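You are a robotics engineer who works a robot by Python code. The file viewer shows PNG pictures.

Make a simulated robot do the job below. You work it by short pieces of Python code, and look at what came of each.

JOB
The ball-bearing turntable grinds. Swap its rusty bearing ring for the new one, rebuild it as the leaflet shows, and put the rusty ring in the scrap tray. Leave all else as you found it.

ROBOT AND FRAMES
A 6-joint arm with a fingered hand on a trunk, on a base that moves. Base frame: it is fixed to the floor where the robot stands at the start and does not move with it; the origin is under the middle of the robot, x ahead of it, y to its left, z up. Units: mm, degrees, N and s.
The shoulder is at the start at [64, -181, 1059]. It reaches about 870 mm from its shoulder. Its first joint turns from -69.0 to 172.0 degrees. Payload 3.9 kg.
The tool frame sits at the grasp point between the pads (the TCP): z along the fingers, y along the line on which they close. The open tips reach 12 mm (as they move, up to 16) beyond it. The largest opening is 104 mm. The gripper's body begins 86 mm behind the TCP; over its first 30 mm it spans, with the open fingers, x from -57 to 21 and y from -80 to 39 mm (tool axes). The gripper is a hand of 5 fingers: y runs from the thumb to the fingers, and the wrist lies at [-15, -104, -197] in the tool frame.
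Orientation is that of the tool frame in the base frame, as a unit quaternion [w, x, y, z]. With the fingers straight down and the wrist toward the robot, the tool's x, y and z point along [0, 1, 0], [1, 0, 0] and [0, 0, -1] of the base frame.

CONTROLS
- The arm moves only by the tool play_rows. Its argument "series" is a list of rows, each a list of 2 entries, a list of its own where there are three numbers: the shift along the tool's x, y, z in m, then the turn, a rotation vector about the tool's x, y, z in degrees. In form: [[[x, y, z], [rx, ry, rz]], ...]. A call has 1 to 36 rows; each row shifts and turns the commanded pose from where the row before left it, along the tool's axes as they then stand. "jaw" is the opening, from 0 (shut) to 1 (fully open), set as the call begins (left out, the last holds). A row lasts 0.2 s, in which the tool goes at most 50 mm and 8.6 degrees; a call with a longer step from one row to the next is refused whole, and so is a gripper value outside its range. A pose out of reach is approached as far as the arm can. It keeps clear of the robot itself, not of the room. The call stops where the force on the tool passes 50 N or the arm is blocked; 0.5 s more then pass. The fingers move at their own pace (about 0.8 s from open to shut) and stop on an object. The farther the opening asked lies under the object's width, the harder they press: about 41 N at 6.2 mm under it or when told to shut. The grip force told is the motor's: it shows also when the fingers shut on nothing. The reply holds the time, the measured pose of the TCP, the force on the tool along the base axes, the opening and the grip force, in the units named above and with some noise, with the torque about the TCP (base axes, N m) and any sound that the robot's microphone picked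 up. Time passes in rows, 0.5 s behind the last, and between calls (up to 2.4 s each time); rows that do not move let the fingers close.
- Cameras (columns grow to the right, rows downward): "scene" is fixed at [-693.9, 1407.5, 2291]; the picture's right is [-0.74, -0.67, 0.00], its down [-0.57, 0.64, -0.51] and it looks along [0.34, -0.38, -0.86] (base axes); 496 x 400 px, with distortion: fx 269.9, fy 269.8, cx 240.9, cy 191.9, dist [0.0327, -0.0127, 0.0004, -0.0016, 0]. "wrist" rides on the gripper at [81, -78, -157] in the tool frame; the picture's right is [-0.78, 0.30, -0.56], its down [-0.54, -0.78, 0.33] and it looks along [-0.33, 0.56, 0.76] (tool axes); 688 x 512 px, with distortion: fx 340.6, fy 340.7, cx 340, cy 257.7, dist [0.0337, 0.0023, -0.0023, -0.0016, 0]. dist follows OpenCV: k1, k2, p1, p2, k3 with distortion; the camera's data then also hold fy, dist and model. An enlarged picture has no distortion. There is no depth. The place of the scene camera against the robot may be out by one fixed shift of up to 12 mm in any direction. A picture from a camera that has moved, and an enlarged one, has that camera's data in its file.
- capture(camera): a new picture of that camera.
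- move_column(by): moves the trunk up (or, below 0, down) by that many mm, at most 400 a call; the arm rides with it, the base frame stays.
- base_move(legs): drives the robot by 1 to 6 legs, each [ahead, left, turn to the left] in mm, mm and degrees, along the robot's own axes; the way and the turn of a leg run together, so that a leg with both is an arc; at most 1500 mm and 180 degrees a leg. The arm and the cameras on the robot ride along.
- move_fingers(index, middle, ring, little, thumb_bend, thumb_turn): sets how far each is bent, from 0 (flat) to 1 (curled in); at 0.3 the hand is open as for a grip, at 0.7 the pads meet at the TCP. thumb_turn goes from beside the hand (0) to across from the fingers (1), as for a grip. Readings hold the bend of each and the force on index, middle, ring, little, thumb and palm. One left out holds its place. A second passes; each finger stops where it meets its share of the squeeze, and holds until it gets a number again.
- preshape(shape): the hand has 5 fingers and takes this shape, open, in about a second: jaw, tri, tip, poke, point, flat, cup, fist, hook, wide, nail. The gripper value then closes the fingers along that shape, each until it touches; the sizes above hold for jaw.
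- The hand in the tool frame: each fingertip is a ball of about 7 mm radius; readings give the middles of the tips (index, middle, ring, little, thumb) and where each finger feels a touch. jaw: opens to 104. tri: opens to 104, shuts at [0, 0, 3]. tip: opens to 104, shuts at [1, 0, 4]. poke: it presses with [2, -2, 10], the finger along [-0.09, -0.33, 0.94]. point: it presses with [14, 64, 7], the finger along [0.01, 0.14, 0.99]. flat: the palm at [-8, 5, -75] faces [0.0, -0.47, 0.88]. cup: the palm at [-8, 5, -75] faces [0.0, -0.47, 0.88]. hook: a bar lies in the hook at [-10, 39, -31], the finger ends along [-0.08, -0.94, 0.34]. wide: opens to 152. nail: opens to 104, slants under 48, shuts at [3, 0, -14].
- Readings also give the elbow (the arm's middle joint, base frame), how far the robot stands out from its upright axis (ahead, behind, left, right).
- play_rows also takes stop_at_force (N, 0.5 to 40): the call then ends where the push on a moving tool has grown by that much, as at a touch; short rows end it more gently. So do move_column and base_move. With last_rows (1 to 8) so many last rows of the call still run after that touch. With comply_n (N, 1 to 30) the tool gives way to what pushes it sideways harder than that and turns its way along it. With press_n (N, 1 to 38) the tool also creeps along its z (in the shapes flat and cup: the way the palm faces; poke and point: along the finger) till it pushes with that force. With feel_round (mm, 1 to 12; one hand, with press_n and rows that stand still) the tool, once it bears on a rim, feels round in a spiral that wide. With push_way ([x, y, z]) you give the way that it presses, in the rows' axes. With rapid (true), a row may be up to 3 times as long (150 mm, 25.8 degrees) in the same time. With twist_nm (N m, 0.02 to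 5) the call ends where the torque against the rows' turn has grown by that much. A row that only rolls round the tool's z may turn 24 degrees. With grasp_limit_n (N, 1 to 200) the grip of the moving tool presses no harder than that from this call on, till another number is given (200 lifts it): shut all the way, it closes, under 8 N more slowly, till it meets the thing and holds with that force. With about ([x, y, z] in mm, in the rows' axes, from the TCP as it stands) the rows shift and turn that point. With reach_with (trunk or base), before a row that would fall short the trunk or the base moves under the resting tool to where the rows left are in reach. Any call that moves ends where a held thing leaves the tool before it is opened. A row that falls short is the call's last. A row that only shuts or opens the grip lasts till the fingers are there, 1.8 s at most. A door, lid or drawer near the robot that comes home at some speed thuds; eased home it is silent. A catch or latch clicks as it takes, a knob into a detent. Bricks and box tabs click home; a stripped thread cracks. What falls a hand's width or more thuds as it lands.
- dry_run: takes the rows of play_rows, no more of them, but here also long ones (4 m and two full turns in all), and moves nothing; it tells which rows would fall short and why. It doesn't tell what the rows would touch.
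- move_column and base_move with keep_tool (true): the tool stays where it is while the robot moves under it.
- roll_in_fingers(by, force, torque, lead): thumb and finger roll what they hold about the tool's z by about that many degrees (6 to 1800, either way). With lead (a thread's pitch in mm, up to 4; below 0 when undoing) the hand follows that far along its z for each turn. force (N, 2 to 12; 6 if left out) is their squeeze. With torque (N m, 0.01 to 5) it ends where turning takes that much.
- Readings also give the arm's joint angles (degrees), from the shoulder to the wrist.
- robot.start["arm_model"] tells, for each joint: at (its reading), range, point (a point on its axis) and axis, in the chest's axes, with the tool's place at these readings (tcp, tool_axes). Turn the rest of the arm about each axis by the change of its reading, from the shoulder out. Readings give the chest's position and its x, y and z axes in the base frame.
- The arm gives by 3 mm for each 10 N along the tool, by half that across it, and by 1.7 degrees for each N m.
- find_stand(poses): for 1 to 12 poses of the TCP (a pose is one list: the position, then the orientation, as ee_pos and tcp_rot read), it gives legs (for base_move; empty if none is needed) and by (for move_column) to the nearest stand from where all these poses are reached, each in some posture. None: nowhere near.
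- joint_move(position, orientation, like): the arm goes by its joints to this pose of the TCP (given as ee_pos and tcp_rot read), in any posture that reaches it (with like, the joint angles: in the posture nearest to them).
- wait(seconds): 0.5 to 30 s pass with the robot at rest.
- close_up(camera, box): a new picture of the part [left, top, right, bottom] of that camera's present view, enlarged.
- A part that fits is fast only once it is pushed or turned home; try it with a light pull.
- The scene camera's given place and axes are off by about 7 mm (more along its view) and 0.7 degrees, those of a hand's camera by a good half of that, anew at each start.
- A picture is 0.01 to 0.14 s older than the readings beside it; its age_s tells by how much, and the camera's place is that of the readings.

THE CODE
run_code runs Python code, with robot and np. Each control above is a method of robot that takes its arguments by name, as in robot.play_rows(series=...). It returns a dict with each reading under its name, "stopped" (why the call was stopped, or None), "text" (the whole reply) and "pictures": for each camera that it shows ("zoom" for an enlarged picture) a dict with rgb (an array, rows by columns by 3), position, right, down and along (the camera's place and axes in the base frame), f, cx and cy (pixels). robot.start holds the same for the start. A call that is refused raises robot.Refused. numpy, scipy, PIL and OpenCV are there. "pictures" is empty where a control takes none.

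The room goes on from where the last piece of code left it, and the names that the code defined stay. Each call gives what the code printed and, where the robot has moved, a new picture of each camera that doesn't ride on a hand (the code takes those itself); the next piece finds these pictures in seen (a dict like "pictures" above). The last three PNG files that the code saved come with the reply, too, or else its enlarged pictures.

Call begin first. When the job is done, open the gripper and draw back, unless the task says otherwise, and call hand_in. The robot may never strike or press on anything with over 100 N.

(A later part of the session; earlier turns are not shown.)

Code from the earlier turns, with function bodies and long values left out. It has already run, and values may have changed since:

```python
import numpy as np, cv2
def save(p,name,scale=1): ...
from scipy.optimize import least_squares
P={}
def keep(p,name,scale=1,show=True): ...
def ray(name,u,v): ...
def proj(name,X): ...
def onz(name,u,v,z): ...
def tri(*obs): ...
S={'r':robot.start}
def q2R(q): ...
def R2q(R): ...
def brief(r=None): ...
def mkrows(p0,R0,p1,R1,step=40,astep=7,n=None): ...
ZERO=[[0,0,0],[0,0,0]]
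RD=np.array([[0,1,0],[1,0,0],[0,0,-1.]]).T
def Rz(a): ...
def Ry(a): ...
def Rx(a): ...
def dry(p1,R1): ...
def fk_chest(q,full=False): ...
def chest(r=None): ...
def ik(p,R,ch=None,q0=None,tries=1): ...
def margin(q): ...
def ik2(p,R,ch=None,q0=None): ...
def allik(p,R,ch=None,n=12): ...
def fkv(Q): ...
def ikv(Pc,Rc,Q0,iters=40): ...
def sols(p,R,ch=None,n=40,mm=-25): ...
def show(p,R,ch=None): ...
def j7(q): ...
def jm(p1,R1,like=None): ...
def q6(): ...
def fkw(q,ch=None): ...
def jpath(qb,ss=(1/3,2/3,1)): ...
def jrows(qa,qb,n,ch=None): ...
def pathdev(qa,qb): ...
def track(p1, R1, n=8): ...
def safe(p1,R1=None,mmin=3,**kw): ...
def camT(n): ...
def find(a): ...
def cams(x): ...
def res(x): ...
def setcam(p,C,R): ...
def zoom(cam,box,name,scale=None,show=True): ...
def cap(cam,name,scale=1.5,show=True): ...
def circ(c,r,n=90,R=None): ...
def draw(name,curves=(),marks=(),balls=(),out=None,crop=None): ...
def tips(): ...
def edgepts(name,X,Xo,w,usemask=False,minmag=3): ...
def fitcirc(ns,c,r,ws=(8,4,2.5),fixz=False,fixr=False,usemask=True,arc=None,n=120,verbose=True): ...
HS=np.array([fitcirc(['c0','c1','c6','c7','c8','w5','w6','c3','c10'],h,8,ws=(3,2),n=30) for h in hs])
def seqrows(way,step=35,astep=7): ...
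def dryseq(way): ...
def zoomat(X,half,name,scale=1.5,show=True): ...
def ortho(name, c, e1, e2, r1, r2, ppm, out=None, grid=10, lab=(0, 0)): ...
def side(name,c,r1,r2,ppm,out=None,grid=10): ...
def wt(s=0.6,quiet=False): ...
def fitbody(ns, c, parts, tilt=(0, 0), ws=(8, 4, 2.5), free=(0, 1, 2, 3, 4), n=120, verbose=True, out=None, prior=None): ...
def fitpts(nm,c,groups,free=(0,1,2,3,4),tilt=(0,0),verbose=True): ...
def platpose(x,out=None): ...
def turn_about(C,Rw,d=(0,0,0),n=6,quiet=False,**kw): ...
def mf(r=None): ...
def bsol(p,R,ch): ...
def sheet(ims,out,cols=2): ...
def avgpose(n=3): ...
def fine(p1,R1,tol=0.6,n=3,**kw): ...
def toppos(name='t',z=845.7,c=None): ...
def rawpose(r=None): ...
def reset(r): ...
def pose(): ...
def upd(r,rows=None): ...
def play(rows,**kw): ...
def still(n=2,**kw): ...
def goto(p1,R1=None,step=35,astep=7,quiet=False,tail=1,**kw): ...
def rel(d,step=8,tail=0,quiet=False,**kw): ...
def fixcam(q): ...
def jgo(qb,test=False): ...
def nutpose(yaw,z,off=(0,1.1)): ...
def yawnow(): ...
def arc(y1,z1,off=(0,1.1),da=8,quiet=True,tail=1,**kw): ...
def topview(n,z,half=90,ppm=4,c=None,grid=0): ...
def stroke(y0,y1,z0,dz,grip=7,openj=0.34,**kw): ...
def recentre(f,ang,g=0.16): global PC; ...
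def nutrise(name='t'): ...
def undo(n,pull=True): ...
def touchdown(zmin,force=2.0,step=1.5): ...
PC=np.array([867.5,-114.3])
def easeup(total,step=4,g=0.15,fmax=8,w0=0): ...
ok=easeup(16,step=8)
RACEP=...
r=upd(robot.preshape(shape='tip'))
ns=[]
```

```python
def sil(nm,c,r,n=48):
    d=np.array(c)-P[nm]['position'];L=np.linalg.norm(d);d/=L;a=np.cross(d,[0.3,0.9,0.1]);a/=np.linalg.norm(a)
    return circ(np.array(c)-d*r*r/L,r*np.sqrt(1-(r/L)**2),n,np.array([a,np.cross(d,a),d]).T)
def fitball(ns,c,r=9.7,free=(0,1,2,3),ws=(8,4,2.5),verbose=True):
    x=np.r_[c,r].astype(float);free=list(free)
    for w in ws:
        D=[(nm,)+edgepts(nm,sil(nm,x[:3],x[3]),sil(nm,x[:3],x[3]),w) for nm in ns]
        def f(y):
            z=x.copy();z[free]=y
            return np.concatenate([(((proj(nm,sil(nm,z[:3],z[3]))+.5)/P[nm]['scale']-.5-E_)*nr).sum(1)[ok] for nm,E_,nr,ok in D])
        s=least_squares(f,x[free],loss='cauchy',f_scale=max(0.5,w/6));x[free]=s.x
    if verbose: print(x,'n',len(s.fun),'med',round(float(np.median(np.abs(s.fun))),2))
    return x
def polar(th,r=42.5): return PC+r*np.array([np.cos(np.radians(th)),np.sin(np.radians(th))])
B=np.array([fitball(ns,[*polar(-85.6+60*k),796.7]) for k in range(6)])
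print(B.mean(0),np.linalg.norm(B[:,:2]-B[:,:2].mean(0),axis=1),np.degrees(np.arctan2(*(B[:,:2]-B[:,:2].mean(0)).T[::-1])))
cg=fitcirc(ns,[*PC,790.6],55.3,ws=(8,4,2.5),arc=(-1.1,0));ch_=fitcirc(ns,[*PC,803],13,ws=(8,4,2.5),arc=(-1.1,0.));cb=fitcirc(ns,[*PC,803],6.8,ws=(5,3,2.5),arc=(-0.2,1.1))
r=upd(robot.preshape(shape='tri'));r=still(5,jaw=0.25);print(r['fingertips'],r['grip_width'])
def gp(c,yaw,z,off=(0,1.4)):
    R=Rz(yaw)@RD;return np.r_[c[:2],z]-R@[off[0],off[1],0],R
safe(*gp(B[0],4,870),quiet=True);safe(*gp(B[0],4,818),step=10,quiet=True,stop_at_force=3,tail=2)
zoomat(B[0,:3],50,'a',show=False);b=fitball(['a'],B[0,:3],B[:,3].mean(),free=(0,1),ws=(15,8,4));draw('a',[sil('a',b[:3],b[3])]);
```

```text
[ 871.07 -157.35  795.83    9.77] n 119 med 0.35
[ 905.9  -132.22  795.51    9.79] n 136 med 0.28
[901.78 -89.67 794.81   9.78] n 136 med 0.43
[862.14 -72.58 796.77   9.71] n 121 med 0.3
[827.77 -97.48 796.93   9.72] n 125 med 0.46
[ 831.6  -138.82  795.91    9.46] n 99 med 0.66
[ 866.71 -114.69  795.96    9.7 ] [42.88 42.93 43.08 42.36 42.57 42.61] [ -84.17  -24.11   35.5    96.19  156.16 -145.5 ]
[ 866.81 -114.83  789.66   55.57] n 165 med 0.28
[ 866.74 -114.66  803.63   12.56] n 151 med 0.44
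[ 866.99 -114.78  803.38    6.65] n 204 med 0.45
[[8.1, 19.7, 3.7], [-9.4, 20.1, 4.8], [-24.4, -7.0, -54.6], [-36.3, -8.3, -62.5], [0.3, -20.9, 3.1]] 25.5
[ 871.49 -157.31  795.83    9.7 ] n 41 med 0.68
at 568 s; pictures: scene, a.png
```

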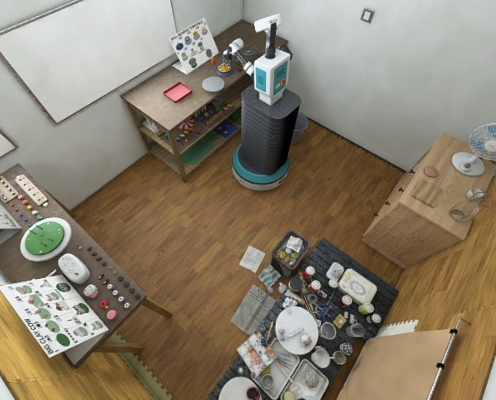

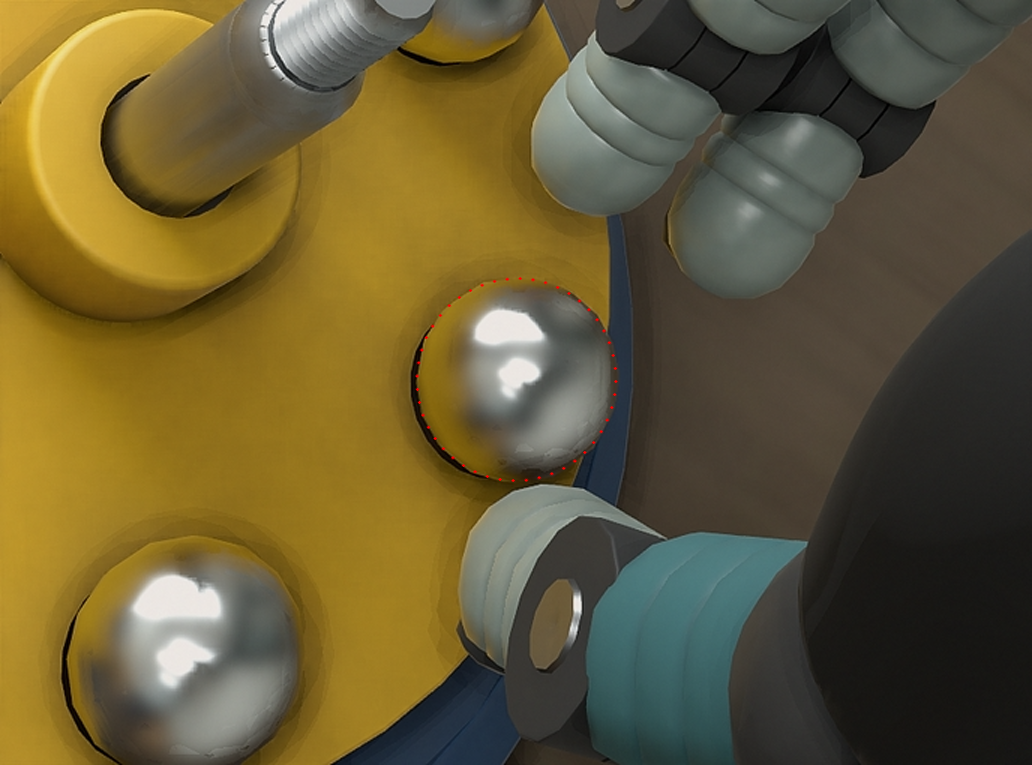

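```python
goto(*gp(b,4,806),step=4,quiet=True,tail=0,stop_at_force=2)
r=touchdown(799,force=1.5,step=1);print(pose()[0],r['finger forces'],r.get('touch'))
rel([0,0,1.0],quiet=True,tail=1)
r=still(7,jaw=0.0,grasp_limit_n=6);brief();print(r['touch'],r['fingertips'],mf())
r=rel([0,0,3.5],step=2,tail=3);print(r['touch'],mf())
zoomat(B[0,:3],45,'a');
```

```text
t 570.6 pos [871.2, -156.8, 803.4] q [0.001, 0.682, 0.731, 0.0] F [0.0, -0.6, -0.1] T [0.03, 0.02, 0.0] w 26.5 gf 0.0 ff [0.1, 0.0, 0.0, 0.0, 0.3, 0.1] STOP stopped in row 5: the force on the tool changed by as much as was asked; the commanded pose now lies on the row's line, as far along as the tool got
[ 871.2 -156.8  803.4] [0.1, 0.0, 0.0, 0.0, 0.3, 0.1] [None, None, None, None, [3.7, -24.3, 12.1]]
t 573.3 pos [870.4, -157.4, 805.0] q [0.001, 0.682, 0.731, 0.001] F [-0.4, -0.6, 1.4] T [0.0, -0.02, -0.03] w 13.4 gf 5.6 ff [2.6, 2.5, 0.0, 0.0, 5.0, 0.0]  
[[4.7, 7.8, 4.7], [-6.3, 8.4, 4.6], None, None, [-0.2, -10.4, 3.5]] [[8.4, 11.9, 3.7], [-7.2, 12.5, 4.2], [-24.8, -6.2, -64.7], [-35.7, -6.8, -69.1], [-0.4, -14.8, 2.9]] [-0.11  0.11  0.51]
t 574.4 pos [870.0, -157.7, 807.0] q [0.001, 0.682, 0.731, 0.001] F [-0.1, 0.7, -0.9] T [0.01, 0.01, 0.01] w 13.3 gf 6.5 ff [2.6, 2.2, 0.0, 0.0, 4.5, 0.0]  
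[[5.8, 8.6, 5.0], [-5.7, 8.1, 5.5], None, None, [-0.2, -9.9, 4.3]] [-0.18  0.2  -0.4 ]
at 574 s; pictures: scene, a.png
```

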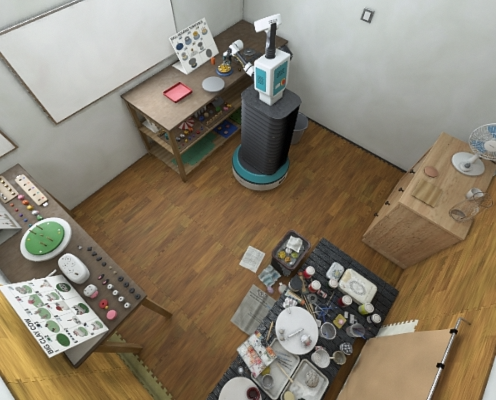

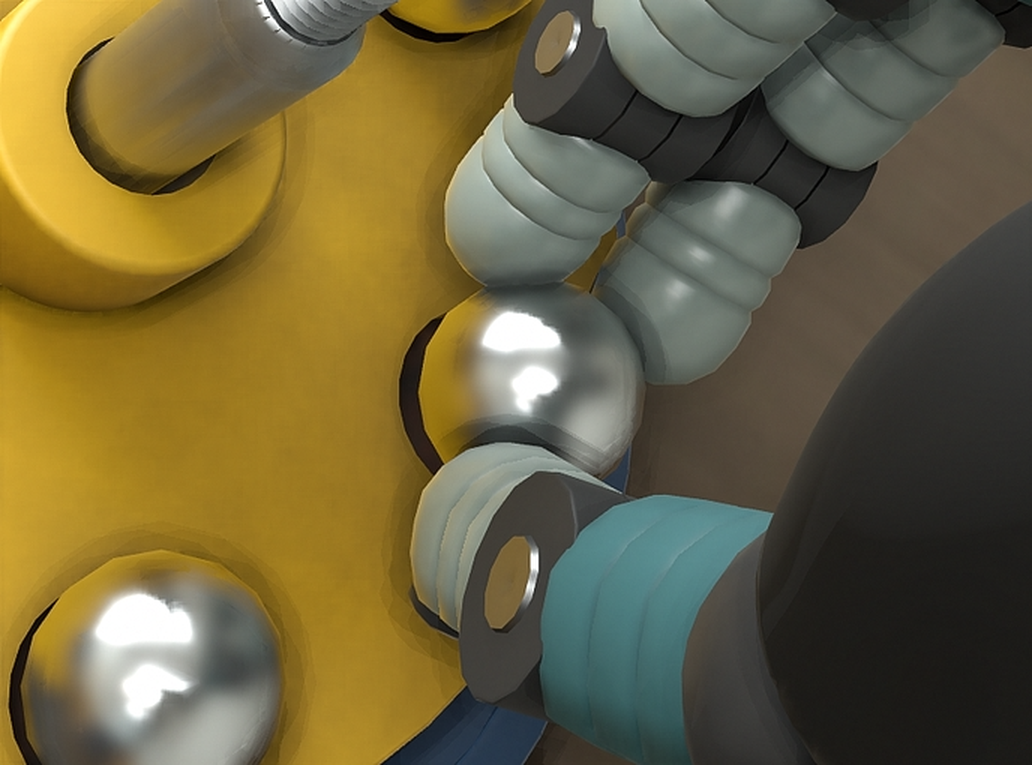

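```python
def totool(X):
    p,R=pose();return R.T@(np.array(X[:3])-p)
def toworld(v):
    p,R=pose();return p+R@np.array(v,float)
def heldball(name='hb'):
    zoomat(toworld([0,0,7]),25,name,1,show=False)
    x=fitball([name],toworld([0,0,7.5]),9.7,free=(0,1,2),ws=(14,7,4),verbose=False);return x
x=heldball('h0');print(totool(x))
wt(3,True)
play([[[0,0,-0.002],[0,0,0]],[[0,0,0.002],[0,0,0]]]*3+[ZERO])
x2=heldball('h1');print(totool(x2),S['r']['touch'],S['r']['fingertips'],S['r']['finger forces'])
sheet([draw('h0',[sil('h0',x[:3],9.7)],out=False),draw('h1',[sil('h1',x2[:3],9.7)],out=False)],'a')
```

```text
[ 0.18 -0.29  8.71]
[ 0.83 -1.45  7.61] [[5.5, 7.7, 5.2], [-4.9, 8.0, 4.9], None, None, [-0.1, -10.4, 4.2]] [[8.4, 11.9, 3.7], [-7.2, 12.5, 4.2], [-25.2, -5.1, -65.3], [-37.5, -5.7, -70.6], [-0.4, -14.8, 2.9]] [2.7, 2.3, 0.1, 0.0, 4.6, 0.0]
at 579 s; pictures: scene, a.png
```

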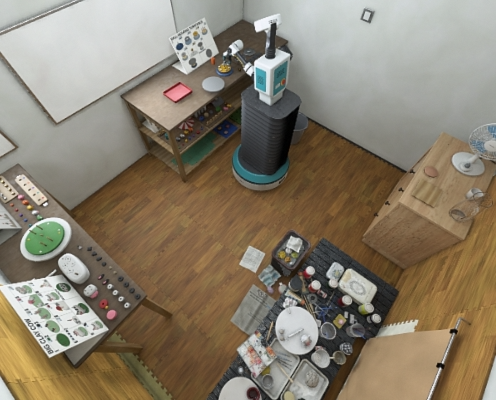

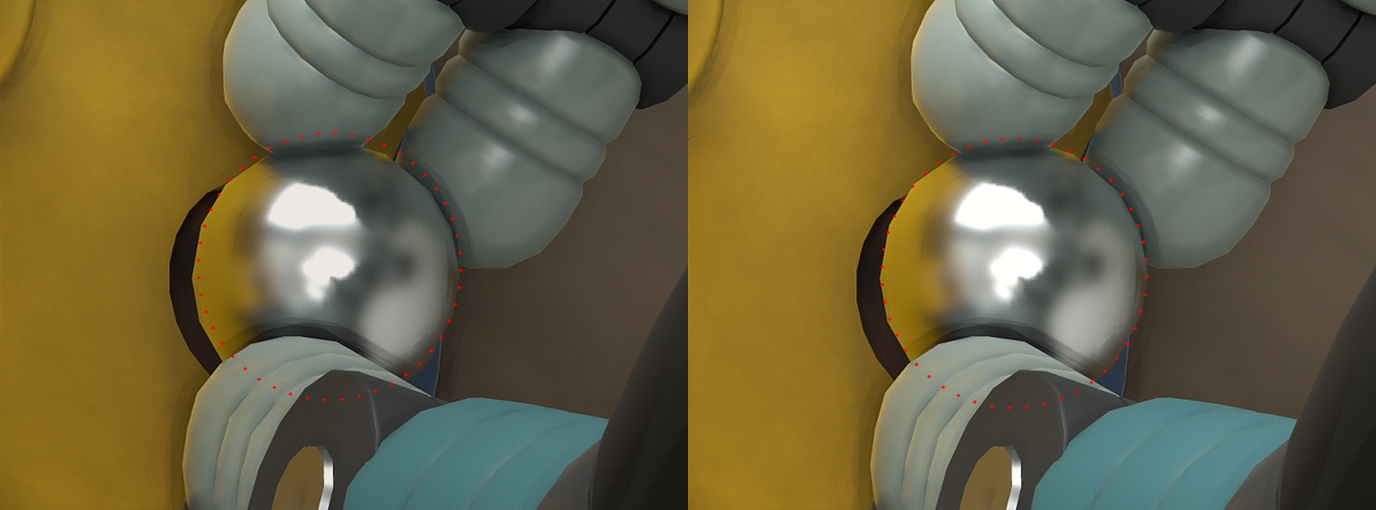

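```python
BO=(0.3,-0.3)
def holding():
    r=S['r'];return 10<r['grip_width']<18 and r['finger forces'][4]>2
def to_strip(k,yaw):
    h=HS[k]
    p=pose()[0];goto([p[0],p[1],865],step=12,quiet=True,tail=0)
    if not holding(): raise RuntimeError('lost ball')
    safe(*gp(h,yaw,850,BO),step=22,astep=5,quiet=True,tail=0);safe(*gp(h,yaw,806,BO),step=12,quiet=True,tail=2)
    if not holding(): raise RuntimeError('lost ball')
    zoomat(h[:3],30,'sh',1,show=False);x=fitcirc(['sh'],h[:3],9.05,ws=(20,10,4),fixz=True,fixr=True,n=40,arc=(-0.3,1.1),verbose=False)
    print('hole',k,x[:2]-h[:2])
    if np.linalg.norm(x[:2]-h[:2])>3: x=h
    goto(*gp(x,yaw,789,BO),step=6,quiet=True,tail=0,stop_at_force=2.5)
    r=touchdown(782,force=1.5,step=1);z=pose()[0][2]
    r=still(4,jaw=0.23);print('released at',z,mf(),r['finger forces'])
    rel([0,0,25],step=6,quiet=True,tail=1);zoomat(h[:3],45,f'done{k}',1,show=False)
    return x
x=to_strip(5,-10)
sheet([draw('sh',[circ(x[:3],9.05,30)],out=False),P['done5']['rgb']],'a')
```

```text
hole 5 [-0.09 -2.37]
t 588.4 pos [797.0, -510.3, 786.2] q [-0.002, 0.766, 0.642, 0.0] F [0.0, 0.4, 0.8] T [0.02, 0.01, 0.0] w 13.2 gf 6.6 ff [2.8, 2.7, 0.0, 0.0, 4.6, 0.0] STOP stopped in row 4: the force on the tool changed by as much as was asked; the commanded pose now lies on the row's line, as far along as the tool got
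released at 786.2 [ 0.05 -0.04  0.09] [0.0, 0.0, 0.0, 0.1, 0.0, 0.1]
at 592 s; pictures: scene, a.png
```

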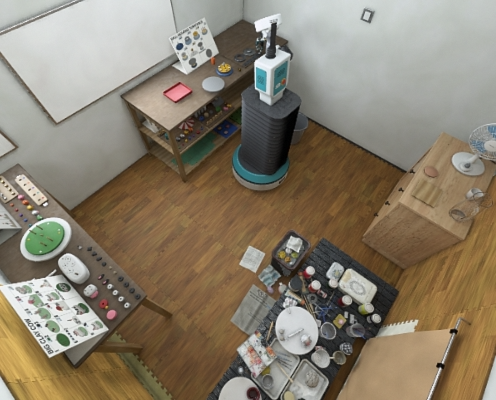

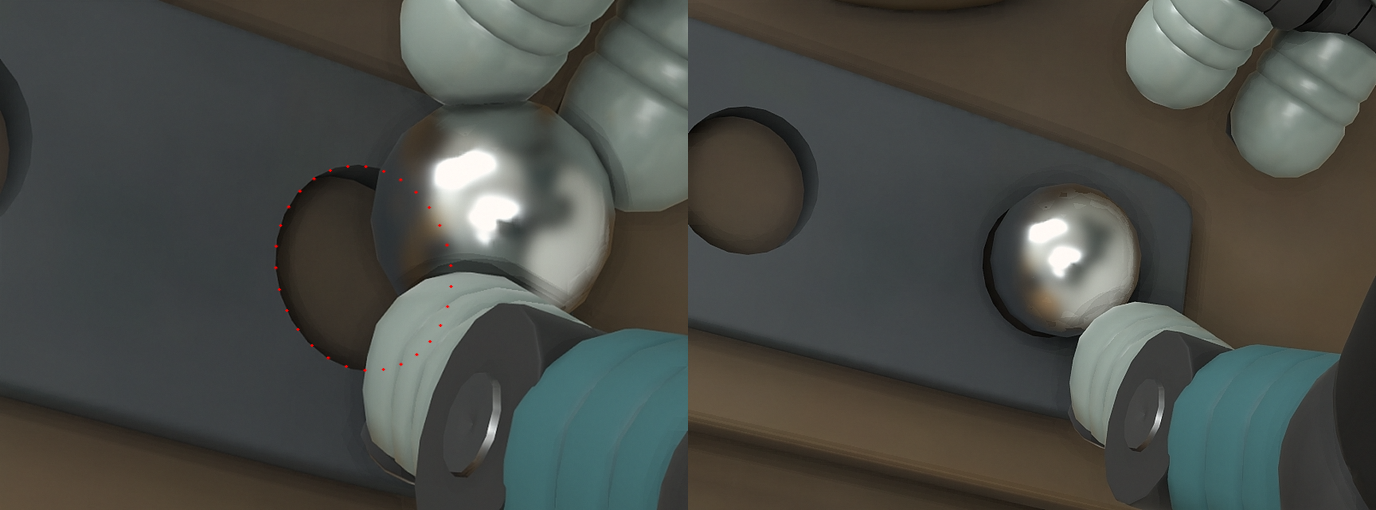

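```python
def pick(c,yaw,zc=796.2,name='pk',hi=868):
    p=pose()[0]
    if p[2]<hi-15: goto([p[0],p[1],hi-10],step=20,quiet=True,tail=0)
    still(1,jaw=0.25)
    safe(*gp(c,yaw,hi,BO),quiet=True,tail=0);safe(*gp(c,yaw,zc+24,BO),step=10,quiet=True,stop_at_force=3,tail=2)
    zoomat([c[0],c[1],zc],45,name,1,show=False);b=fitball([name],[c[0],c[1],zc],9.7,free=(0,1),ws=(22,10,4),verbose=False);print('ball',b[:2],b[:2]-c[:2])
    if np.linalg.norm(b[:2]-c[:2])>4: raise RuntimeError('ball not where expected')
    r=goto(*gp(b,yaw,zc+10,(0,0.5)),step=4,quiet=True,tail=0,stop_at_force=2)
    if r['stopped']: raise RuntimeError('early touch')
    r=touchdown(zc+3,force=1.5,step=1);z=pose()[0][2]
    if z>zc+9: raise RuntimeError('high touch')
    rel([0,0,0.3],quiet=True)
    r=still(7,jaw=0.0,grasp_limit_n=6);print('grip',z,r['grip_width'],r['touch'],mf())
    r=rel([0,0,4],step=2,tail=2,quiet=True);print('   up',r['grip_width'],r['finger forces'],r['touch'],mf())
    if not holding(): raise RuntimeError('no ball')
    if np.mean([r['touch'][i][2] for i in (0,1,4)])>6.3: raise RuntimeError('shallow grip')
    return b
pick(B[1],60,name='pk1');to_strip(4,0)
pick(B[5],-45,name='pk2');to_strip(3,0)
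sheet([P[n]['rgb'] for n in ('pk1','done4','pk2','done3')],'a')
```

```text
ball [ 905.73 -132.49] [-0.17 -0.27]
t 601.0 pos [906.5, -132.7, 803.0] q [0.0, 0.258, 0.966, -0.002] F [-0.9, -0.3, -0.5] T [-0.01, -0.01, 0.01] w 26.7 gf 0.0 ff [0.1, 0.0, 0.0, 0.0, 0.0, 0.0] STOP stopped in row 3: the force on the tool changed by as much as was asked; the commanded pose now lies on the row's line, as far along as the tool got
grip 803.0 14.2 [[5.0, 6.6, 4.8], [-5.8, 7.3, 5.3], None, None, [-0.1, -9.6, 4.8]] [-0.26  0.    0.45]
   up 14.2 [2.4, 2.2, 0.0, 0.1, 4.4, 0.0] [[4.7, 6.6, 5.2], [-6.3, 8.0, 4.9], None, None, [-0.2, -9.4, 4.5]] [0.33 0.06 0.06]
hole 4 [-0.63 -1.06]
t 614.1 pos [795.6, -468.1, 786.4] q [-0.001, 0.708, 0.706, -0.001] F [-0.1, 0.1, 1.2] T [0.0, 0.0, 0.01] w 14.2 gf 6.2 ff [3.3, 2.3, 0.0, 0.0, 4.5, 0.1] STOP stopped in row 5: the force on the tool changed by as much as was asked; the commanded pose now lies on the row's line, as far along as the tool got
released at 786.4 [-0.1  -0.08  0.5 ] [0.3, 0.2, 0.0, 0.1, 0.0, 0.1]
ball [ 831.12 -137.3 ] [-0.48  1.53]
t 628.4 pos [832.2, -139.4, 804.7] q [0.001, 0.923, 0.386, 0.0] F [0.0, -0.6, 1.2] T [-0.01, 0.01, -0.02] w 24.6 gf 0.0 ff [0.0, 0.1, 0.0, 0.0, 1.0, 0.1] STOP stopped in row 14: the force on the tool changed by as much as was asked; the commanded pose now lies on the row's line, as far along as the tool got
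grip 804.7 11.1 [[6.9, 8.8, 4.9], [-6.7, 6.5, 4.6], None, None, [0.2, -9.5, 4.6]] [0.03 0.17 1.03]
   up 11.6 [2.9, 1.9, 0.0, 0.0, 4.4, 0.0] [[6.5, 8.0, 3.9], [-6.3, 7.5, 3.2], None, None, [0.0, -9.7, 4.0]] [-0.34 -0.1  -0.17]
hole 3 [ 0.08 -1.37]
t 641.6 pos [794.9, -425.3, 786.3] q [-0.001, 0.707, 0.707, 0.0] F [-0.3, 0.7, 1.2] T [-0.05, -0.02, -0.01] w 11.6 gf 6.3 ff [3.0, 2.0, 0.0, 0.0, 5.2, 0.0] STOP stopped in row 6: the force on the tool changed by as much as was asked; the commanded pose now lies on the row's line, as far along as the tool got
released at 786.3 [-0.07 -0.2   0.47] [0.0, 0.1, 0.0, 0.0, 0.0, 0.0]
at 645 s; pictures: scene, a.png
```

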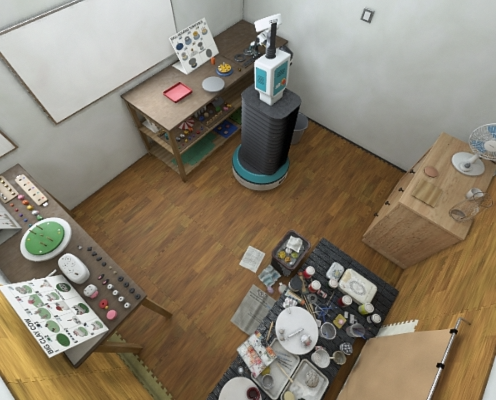

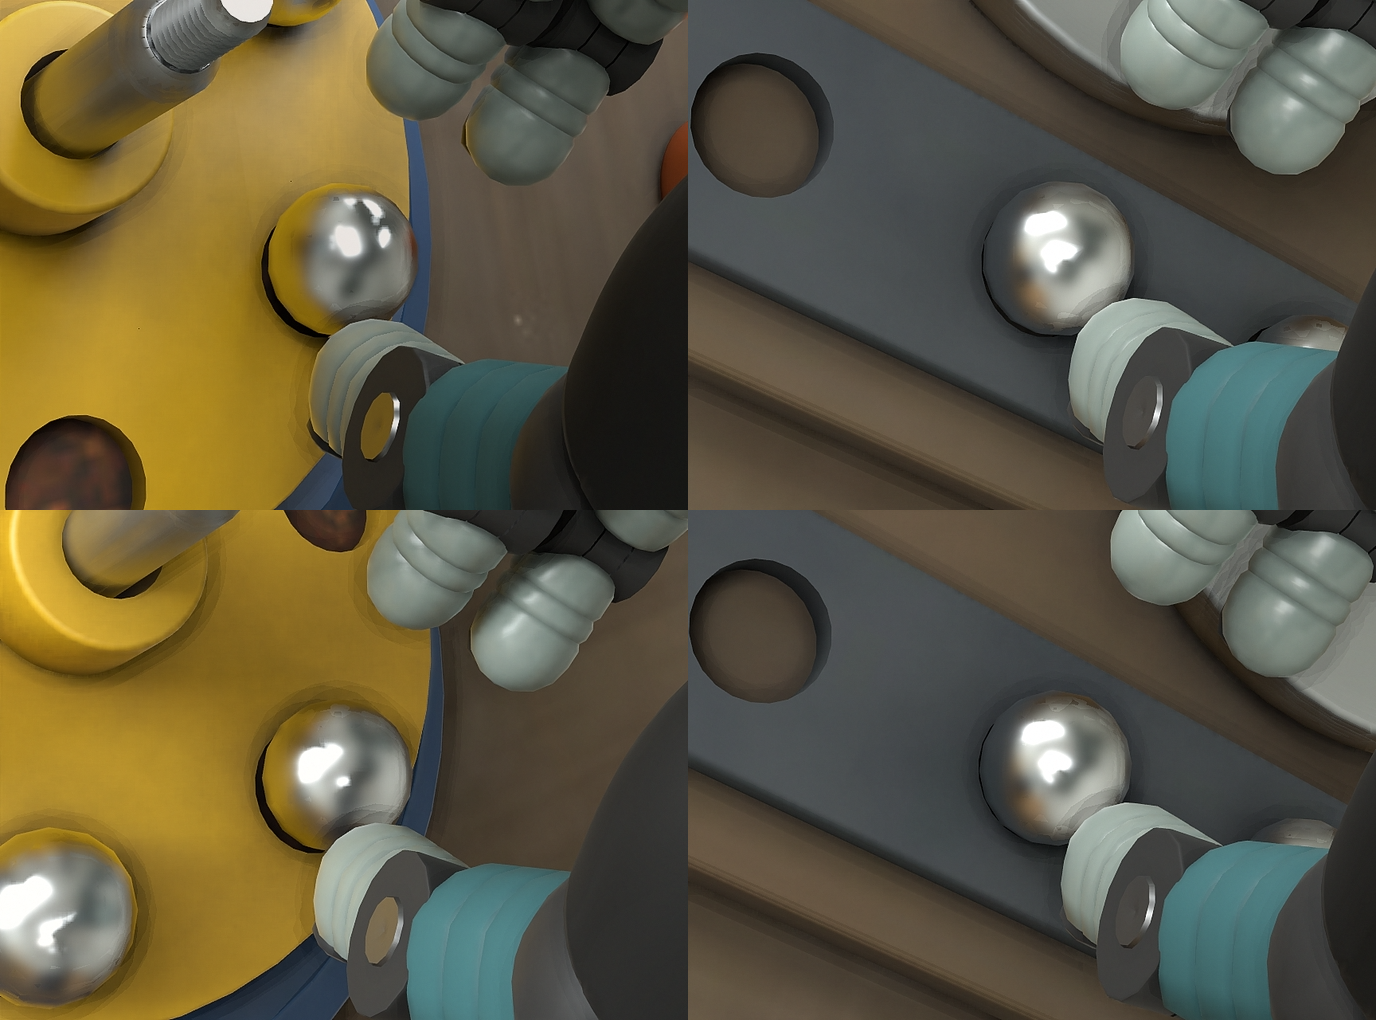

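```python
def findpost(yaw=0,z=872):
    global PC
    p=pose()[0]
    if p[2]<850: goto([p[0],p[1],862],step=20,quiet=True,tail=0)
    safe([*PC,z],Rz(yaw)@RD,quiet=True,tail=2);c=toppos(z=845.8);print('post',c,c-PC);return c
def turncage(y0,y1):
    global PC
    still(2,jaw=0.3);PC=findpost(y0)
    goto(*nutpose(y0,808,(0,0.8)),step=7,quiet=True,tail=0,stop_at_force=2)
    if S['r']['stopped']: raise RuntimeError('touch')
    goto(*nutpose(y0,804.5,(0,0.8)),step=2,quiet=True,stop_at_force=2)
    r=still(7,jaw=0.0,grasp_limit_n=5);print(r['grip_width'],r['touch'],mf())
    r=arc(y1,pose()[0][2],off=(0,0.8),da=5,tail=3);print(r['grip_width'],mf(),r['ft_torque'])
    still(3,jaw=0.3);rel([0,0,65],step=12,quiet=True,tail=2)
PC=np.array([867.0,-114.7])
turncage(-42,58)
zoomat([*PC,800],90,'v',1,show=False);sheet([P['v']['rgb'],topview('v',796.2,70,4,grid=10)],'a')
```

```text
post [ 868.22 -113.2 ] [1.22 1.5 ]
20.0 [[5.1, 12.7, 3.8], [-6.3, 13.5, 3.8], None, None, [0.0, -12.1, 3.4]] [ 0.04 -0.26  0.18]
19.8 [-0.74 -0.2   0.32] [-0.02, 0.0, 0.02]
at 664 s; pictures: scene, a.png
```

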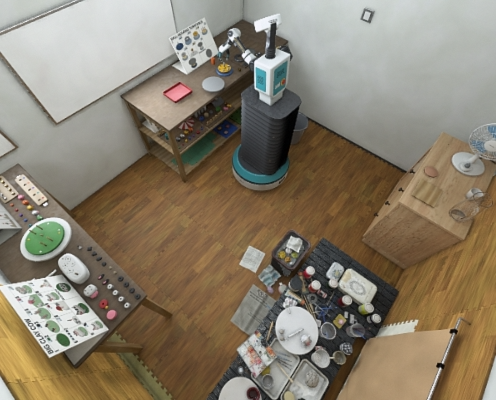

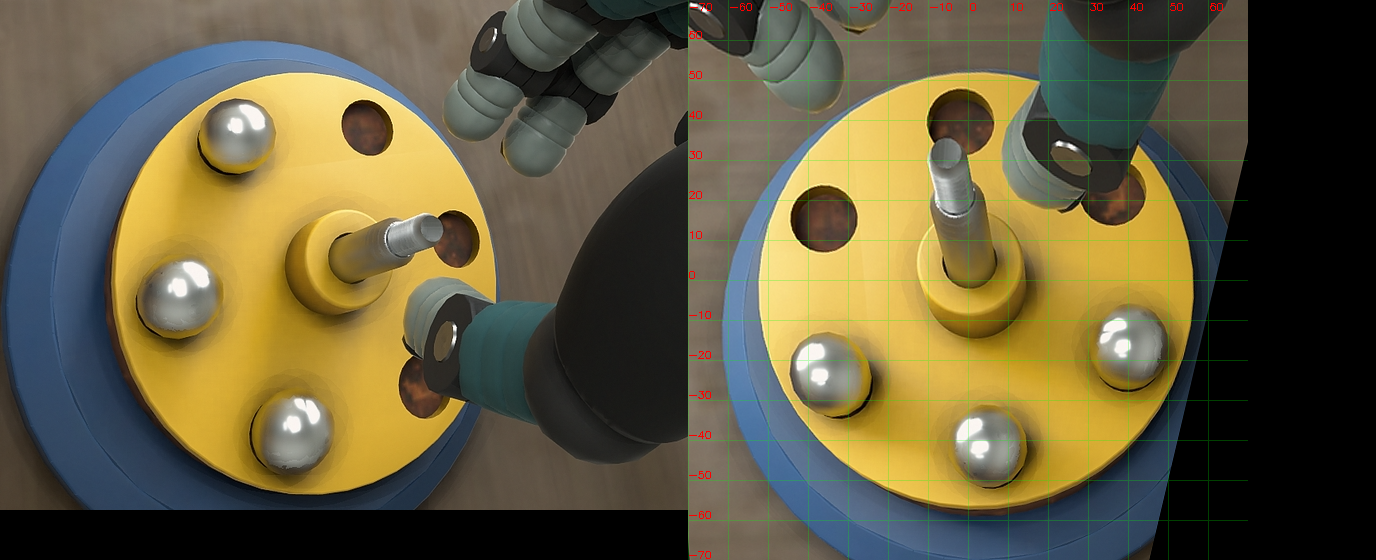

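```python
b=fitball(['v'],[PC[0]-17.3,PC[1]-41,796.2],9.7,free=(0,1))
pick(b,-25,name='pk1');to_strip(2,0)
safe([820,-250,870],RD,quiet=True)
turncage(-42,62)
zoomat([*PC,800],90,'v',1,show=False);sheet([P['done2']['rgb'],topview('v',796.2,70,4,grid=10)],'a')
```

```text
[ 850.11 -154.99  796.2     9.7 ] n 34 med 0.86
ball [ 851.32 -152.6 ] [1.2 2.4]
t 673.1 pos [850.5, -153.5, 804.3] q [-0.003, 0.844, 0.536, -0.002] F [-0.3, 0.1, 0.2] T [0.0, 0.0, 0.01] w 27.0 gf 0.1 ff [0.2, 0.1, 0.0, 0.1, 0.1, 0.0] STOP stopped in row 6: the force on the tool changed by as much as was asked; the commanded pose now lies on the row's line, as far along as the tool got
grip 804.3 11.1 [[5.7, 7.8, 4.8], [-6.4, 7.6, 4.7], None, None, [0.3, -9.9, 4.1]] [ 0.05 -0.26  0.38]
   up 11.0 [1.5, 2.3, 0.0, 0.0, 3.5, 0.0] [[4.2, 7.6, 4.3], [-6.2, 8.8, 4.7], None, None, [-0.4, -9.9, 3.6]] [ 0.6  -0.01 -0.18]
hole 2 [-0.51 -1.47]
t 684.6 pos [791.9, -383.6, 786.6] q [0.0, 0.705, 0.709, 0.001] F [0.4, 1.2, 1.3] T [0.01, -0.03, 0.01] w 12.0 gf 3.7 ff [1.2, 2.1, 0.0, 0.0, 3.2, 0.0] STOP stopped in row 5: the force on the tool changed by as much as was asked; the commanded pose now lies on the row's line, as far along as the tool got
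released at 786.6 [-0.07  0.3   0.23] [0.0, 0.3, 0.0, 0.0, 0.1, 0.1]
post [ 867.73 -114.27] [-0.48 -1.07]
18.8 [[6.9, 12.3, 4.8], [-6.2, 11.8, 4.4], None, None, [-0.4, -12.2, 3.6]] [ 0.11 -0.07 -0.13]
18.8 [ 1.48 -0.21  0.26] [0.0, 0.05, 0.0]
at 707 s; pictures: scene, a.png
```

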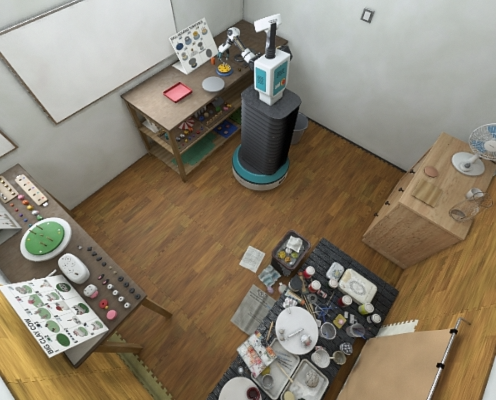

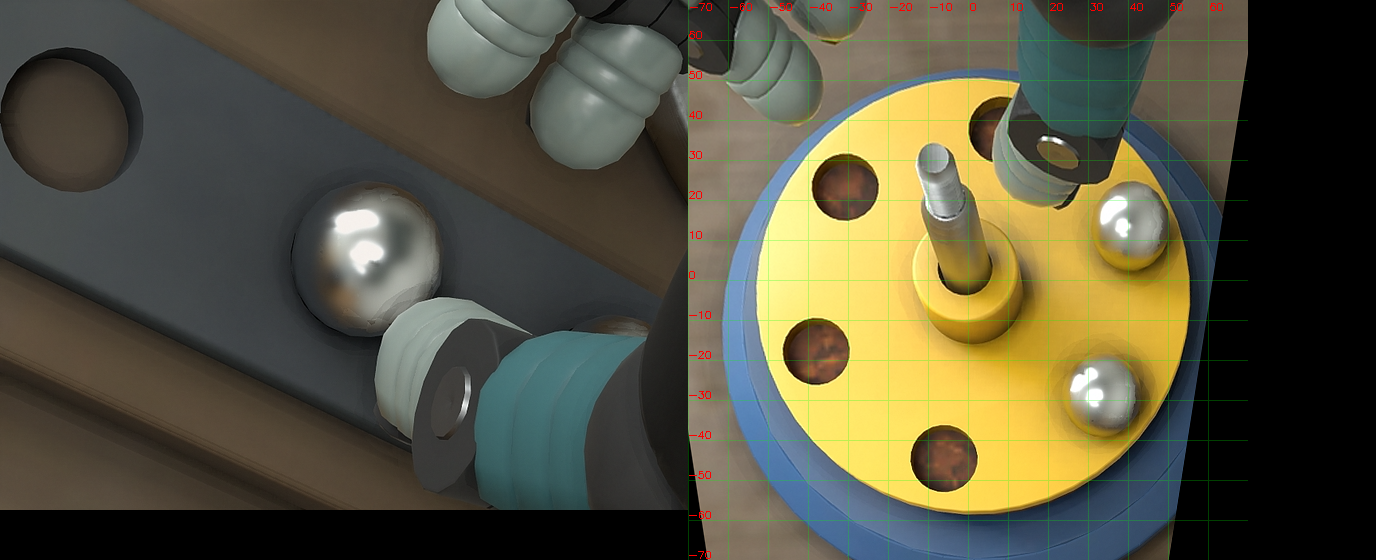

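```python
b1=fitball(['v'],[PC[0]+13.5,PC[1]-41.3,796.2],9.7,free=(0,1));b2=fitball(['v'],[PC[0]-29,PC[1]-33.5,796.2],9.7,free=(0,1))
pick(b1,15,name='pk1');to_strip(1,0)
pick(b2+[0.5,1,0,0],-33,name='pk2');to_strip(0,0)
safe([830,-400,880],RD,quiet=True,tail=2);cap('wrist','a')
```

```text
[ 880.72 -156.45  796.2     9.7 ] n 32 med 0.67
[ 838.78 -147.6   796.2     9.7 ] n 35 med 0.43
ball [ 880.47 -154.29] [-0.25  2.16]
t 715.3 pos [880.8, -153.2, 803.9] q [-0.001, 0.609, 0.793, -0.004] F [0.3, -0.2, -0.7] T [0.02, 0.06, 0.0] w 25.7 gf 0.1 ff [0.0, 0.1, 0.0, 0.0, 0.3, 0.1] STOP stopped in row 7: the force on the tool changed by as much as was asked; the commanded pose now lies on the row's line, as far along as the tool got
grip 803.9 14.2 [[5.0, 8.6, 5.2], [-5.6, 10.1, 4.3], None, None, [0.2, -8.3, 3.4]] [-0.09 -0.2   0.39]
   up 14.2 [2.5, 3.1, 0.1, 0.1, 5.1, 0.0] [[5.1, 9.6, 5.6], [-5.5, 9.9, 5.2], None, None, [0.1, -8.1, 4.2]] [-0.08 -0.45 -0.48]
hole 1 [-1.08 -0.63]
t 726.6 pos [789.6, -340.9, 787.3] q [0.0, 0.709, 0.705, 0.001] F [-0.3, 0.6, 0.4] T [0.0, -0.01, 0.0] w 14.1 gf 6.0 ff [2.5, 3.0, 0.1, 0.0, 5.2, 0.0] STOP stopped in row 5: the force on the tool changed by as much as was asked; the commanded pose now lies on the row's line, as far along as the tool got
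released at 787.3 [-0.21  0.16  0.1 ] [0.0, 0.1, 0.0, 0.0, 0.0, 0.0]
ball [ 838.64 -145.9 ] [-0.64  0.7 ]
t 738.5 pos [838.6, -147.0, 805.7] q [-0.002, 0.878, 0.478, -0.002] F [0.1, -0.7, -0.6] T [0.01, -0.01, 0.0] w 27.2 gf 0.1 ff [0.1, 0.0, 0.1, 0.0, 0.1, 0.0] STOP stopped in row 5: the force on the tool changed by as much as was asked; the commanded pose now lies on the row's line, as far along as the tool got
Traceback (most recent call last):
  File "code81", line 4, in <module>
    pick(b2+[0.5,1,0,0],-33,name='pk2');to_strip(0,0)
    ~~~~^^^^^^^^^^^^^^^^^^^^^^^^^^^^^^^
  File "code78", line 12, in pick
    if z>zc+9: raise RuntimeError('high touch')
               ^^^^^^^^^^^^^^^^^^^^^^^^^^^^^^^^
RuntimeError: high touch
at 739 s; pictures: scene, 784_zoom.png, 790_zoom.png, 796_zoom.png
```

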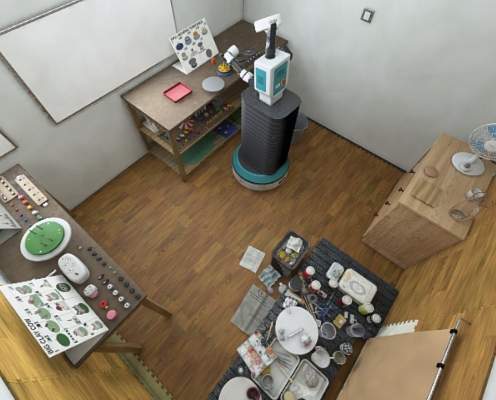

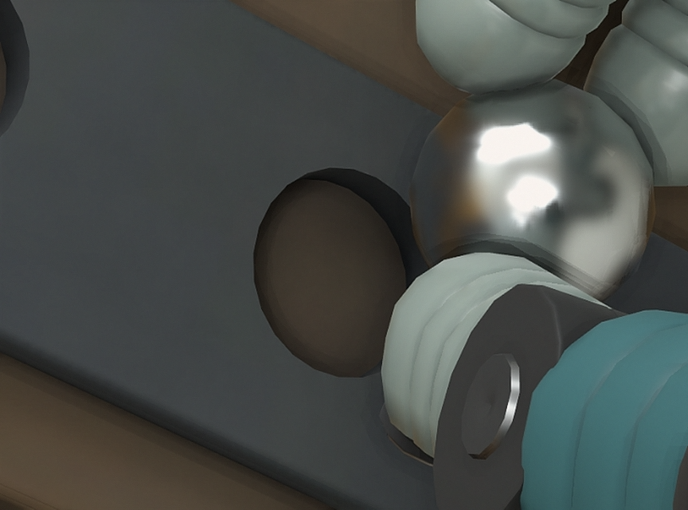

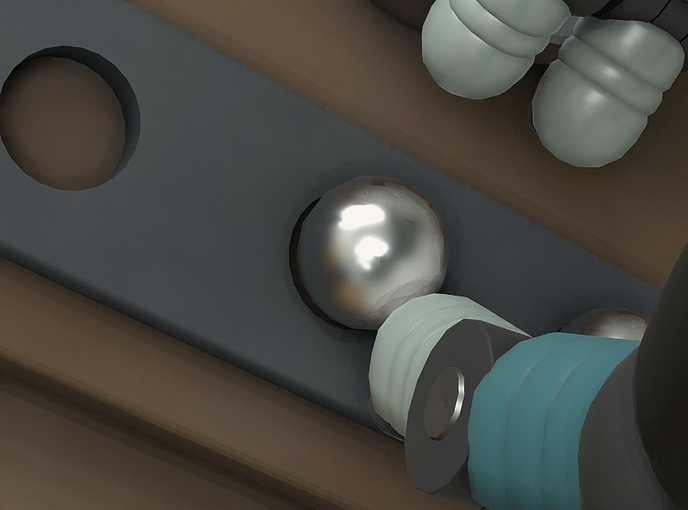

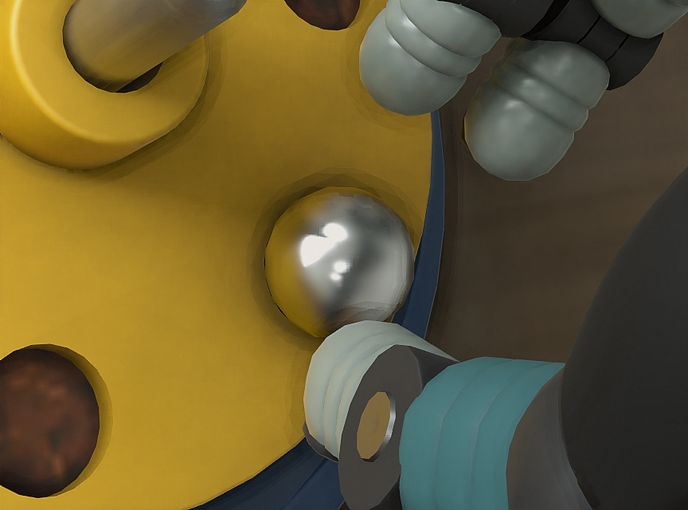

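```python
rel([0,0,3],quiet=True,tail=1)
r=touchdown(799,force=1.5,step=1);print(pose()[0],r.get('touch'))
zoomat([838.6,-146,796],40,'a',1,show=True);b=fitball(['a'],[838.6,-146,796.2],9.7,free=(0,1,2),ws=(14,7,4));print(totool(b))
```

```text
t 741.0 pos [837.7, -146.4, 803.1] q [-0.002, 0.878, 0.478, -0.002] F [-0.2, 0.4, 0.2] T [-0.02, -0.04, -0.01] w 27.4 gf 0.1 ff [0.1, 0.1, 0.0, 0.1, 0.0, 0.0] STOP stopped in row 5: the force on the tool changed by as much as was asked; the commanded pose now lies on the row's line, as far along as the tool got
[ 837.7 -146.4  803.1] None
[ 838.18 -146.05  796.41    9.7 ] n 45 med 0.57
[0.56 0.25 6.69]
at 741 s; pictures: scene, a.png
```

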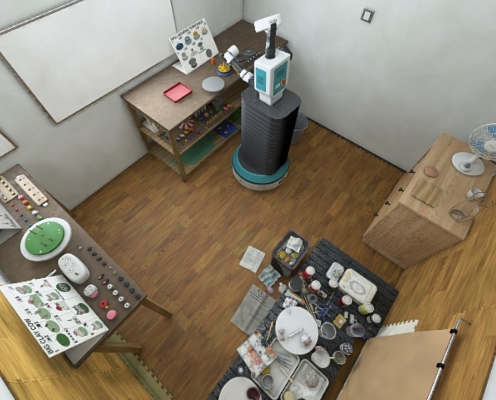

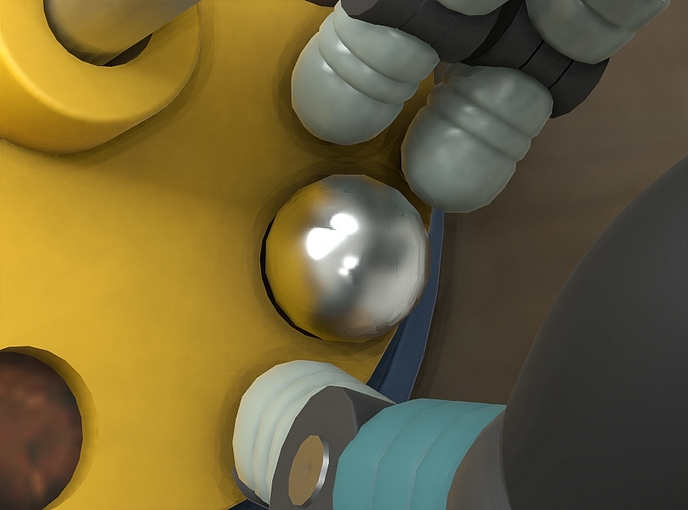

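```python
rel([0,0,0.3],quiet=True)
r=still(7,jaw=0.0,grasp_limit_n=6.5);r=rel([0,0,4],step=2,tail=2,quiet=True);print(r['grip_width'],r['finger forces'],r['touch'])
assert holding()
to_strip(0,0)
safe([800,-400,880],RD,quiet=True,tail=2);still(3,jaw=1);cap('wrist','bd')
```

```text
11.2 [2.3, 3.1, 0.1, 0.0, 5.4, 0.0] [[5.6, 8.9, 5.0], [-4.9, 9.3, 5.4], None, None, [-1.6, -8.0, 5.3]]
hole 0 [-0.39 -1.69]
t 752.8 pos [788.8, -299.7, 787.8] q [0.001, 0.707, 0.707, -0.001] F [-1.6, 0.8, 0.5] T [0.05, 0.02, -0.02] w 13.3 gf 6.2 ff [3.1, 1.9, 0.1, 0.1, 5.9, 0.1] STOP stopped in row 5: the force on the tool changed by as much as was asked; the commanded pose now lies on the row's line, as far along as the tool got
released at 787.8 [-0.22  0.03  0.08] [0.0, 0.1, 0.1, 0.0, 0.0, 0.1]
at 763 s; pictures: scene, bd.png
```

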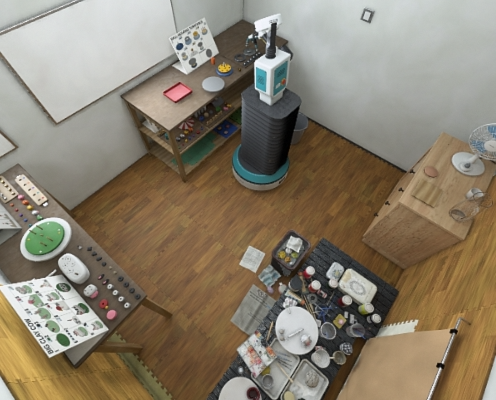

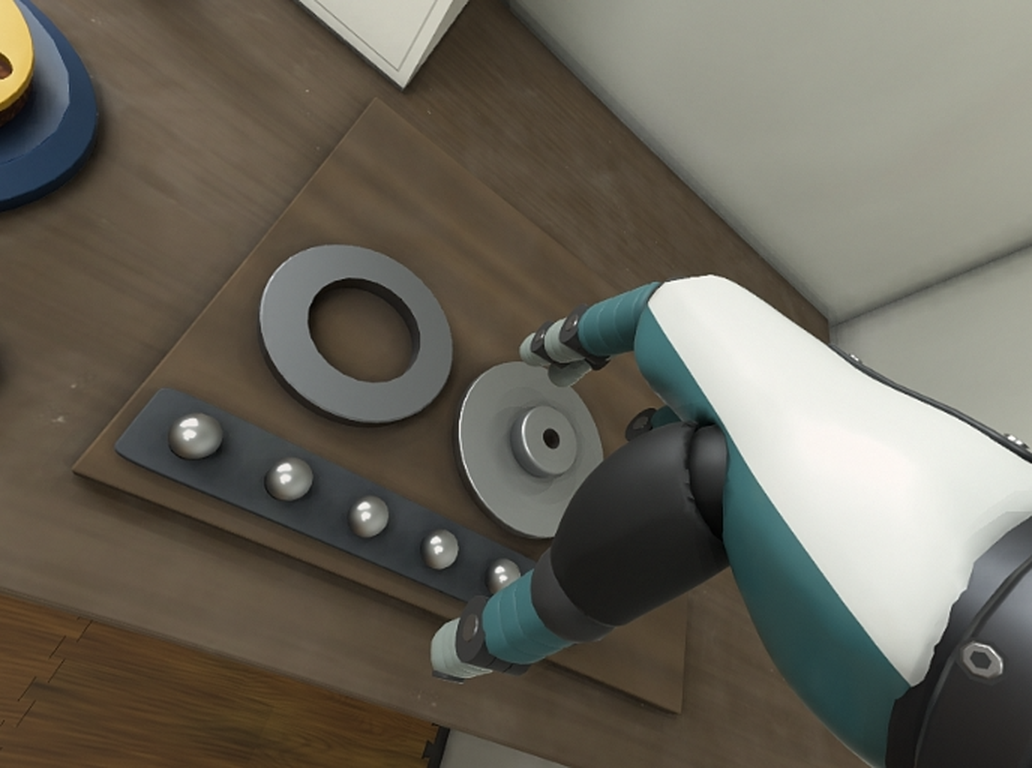

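```python
CAGEP=np.array([940,20.])
safe([830,-200,880],Rz(15)@RD,quiet=True)
print(track([*CAGEP,775],Rz(25)@RD));dryseq([([*CAGEP,880],Rz(25)@RD),([*CAGEP,772],Rz(25)@RD)])
still(3,jaw=0.3);PC=findpost(20)
goto(*nutpose(20,808,(0,0.8)),step=7,quiet=True,tail=0,stop_at_force=2)
goto(*nutpose(20,804.3,(0,0.8)),step=2,quiet=True,stop_at_force=2)
r=still(7,jaw=0.0,grasp_limit_n=6);r=still(3,jaw=0.0,grasp_limit_n=10);print(r['grip_width'],r['touch'],mf())
ok=easeup(12,step=4,fmax=4) and easeup(36,step=12,fmax=4)
zoomat([*PC,820],90,'a');
```

```text
(8, 60, np.float64(0.0), array([ 56.15, -14.7 ,  43.12,   0.71, -59.16, -16.58]))
every row is in reach
post [ 867.21 -113.75] [-0.52  0.52]
18.6 [[7.3, 10.5, 3.8], [-6.3, 11.9, 3.9], None, None, [-0.1, -11.7, 2.5]] [-0.09  0.06  0.  ]
[ 866.9  -114.21  808.1 ] [ 0.88  0.24 -0.02] [-0.03, -0.03, -0.02] 18.7
[ 866.91 -114.32  812.08] [ 0.67  0.66 -1.02] [0.0, -0.02, 0.01] 18.7
[ 867.   -114.23  816.  ] [-0.04  0.62 -0.72] [0.01, -0.02, -0.01] 18.7
[ 867.04 -114.21  827.87] [ 0.94  0.36 -0.88] [-0.02, 0.0, 0.0] 18.8
[ 867.2  -114.14  840.04] [ 0.1   0.2  -0.07] [-0.03, 0.02, 0.0] 17.9
[ 867.08 -114.04  852.22] [-0.1  -0.11 -0.11] [0.0, 0.02, 0.01] 17.9
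at 786 s; pictures: scene, a.png
```

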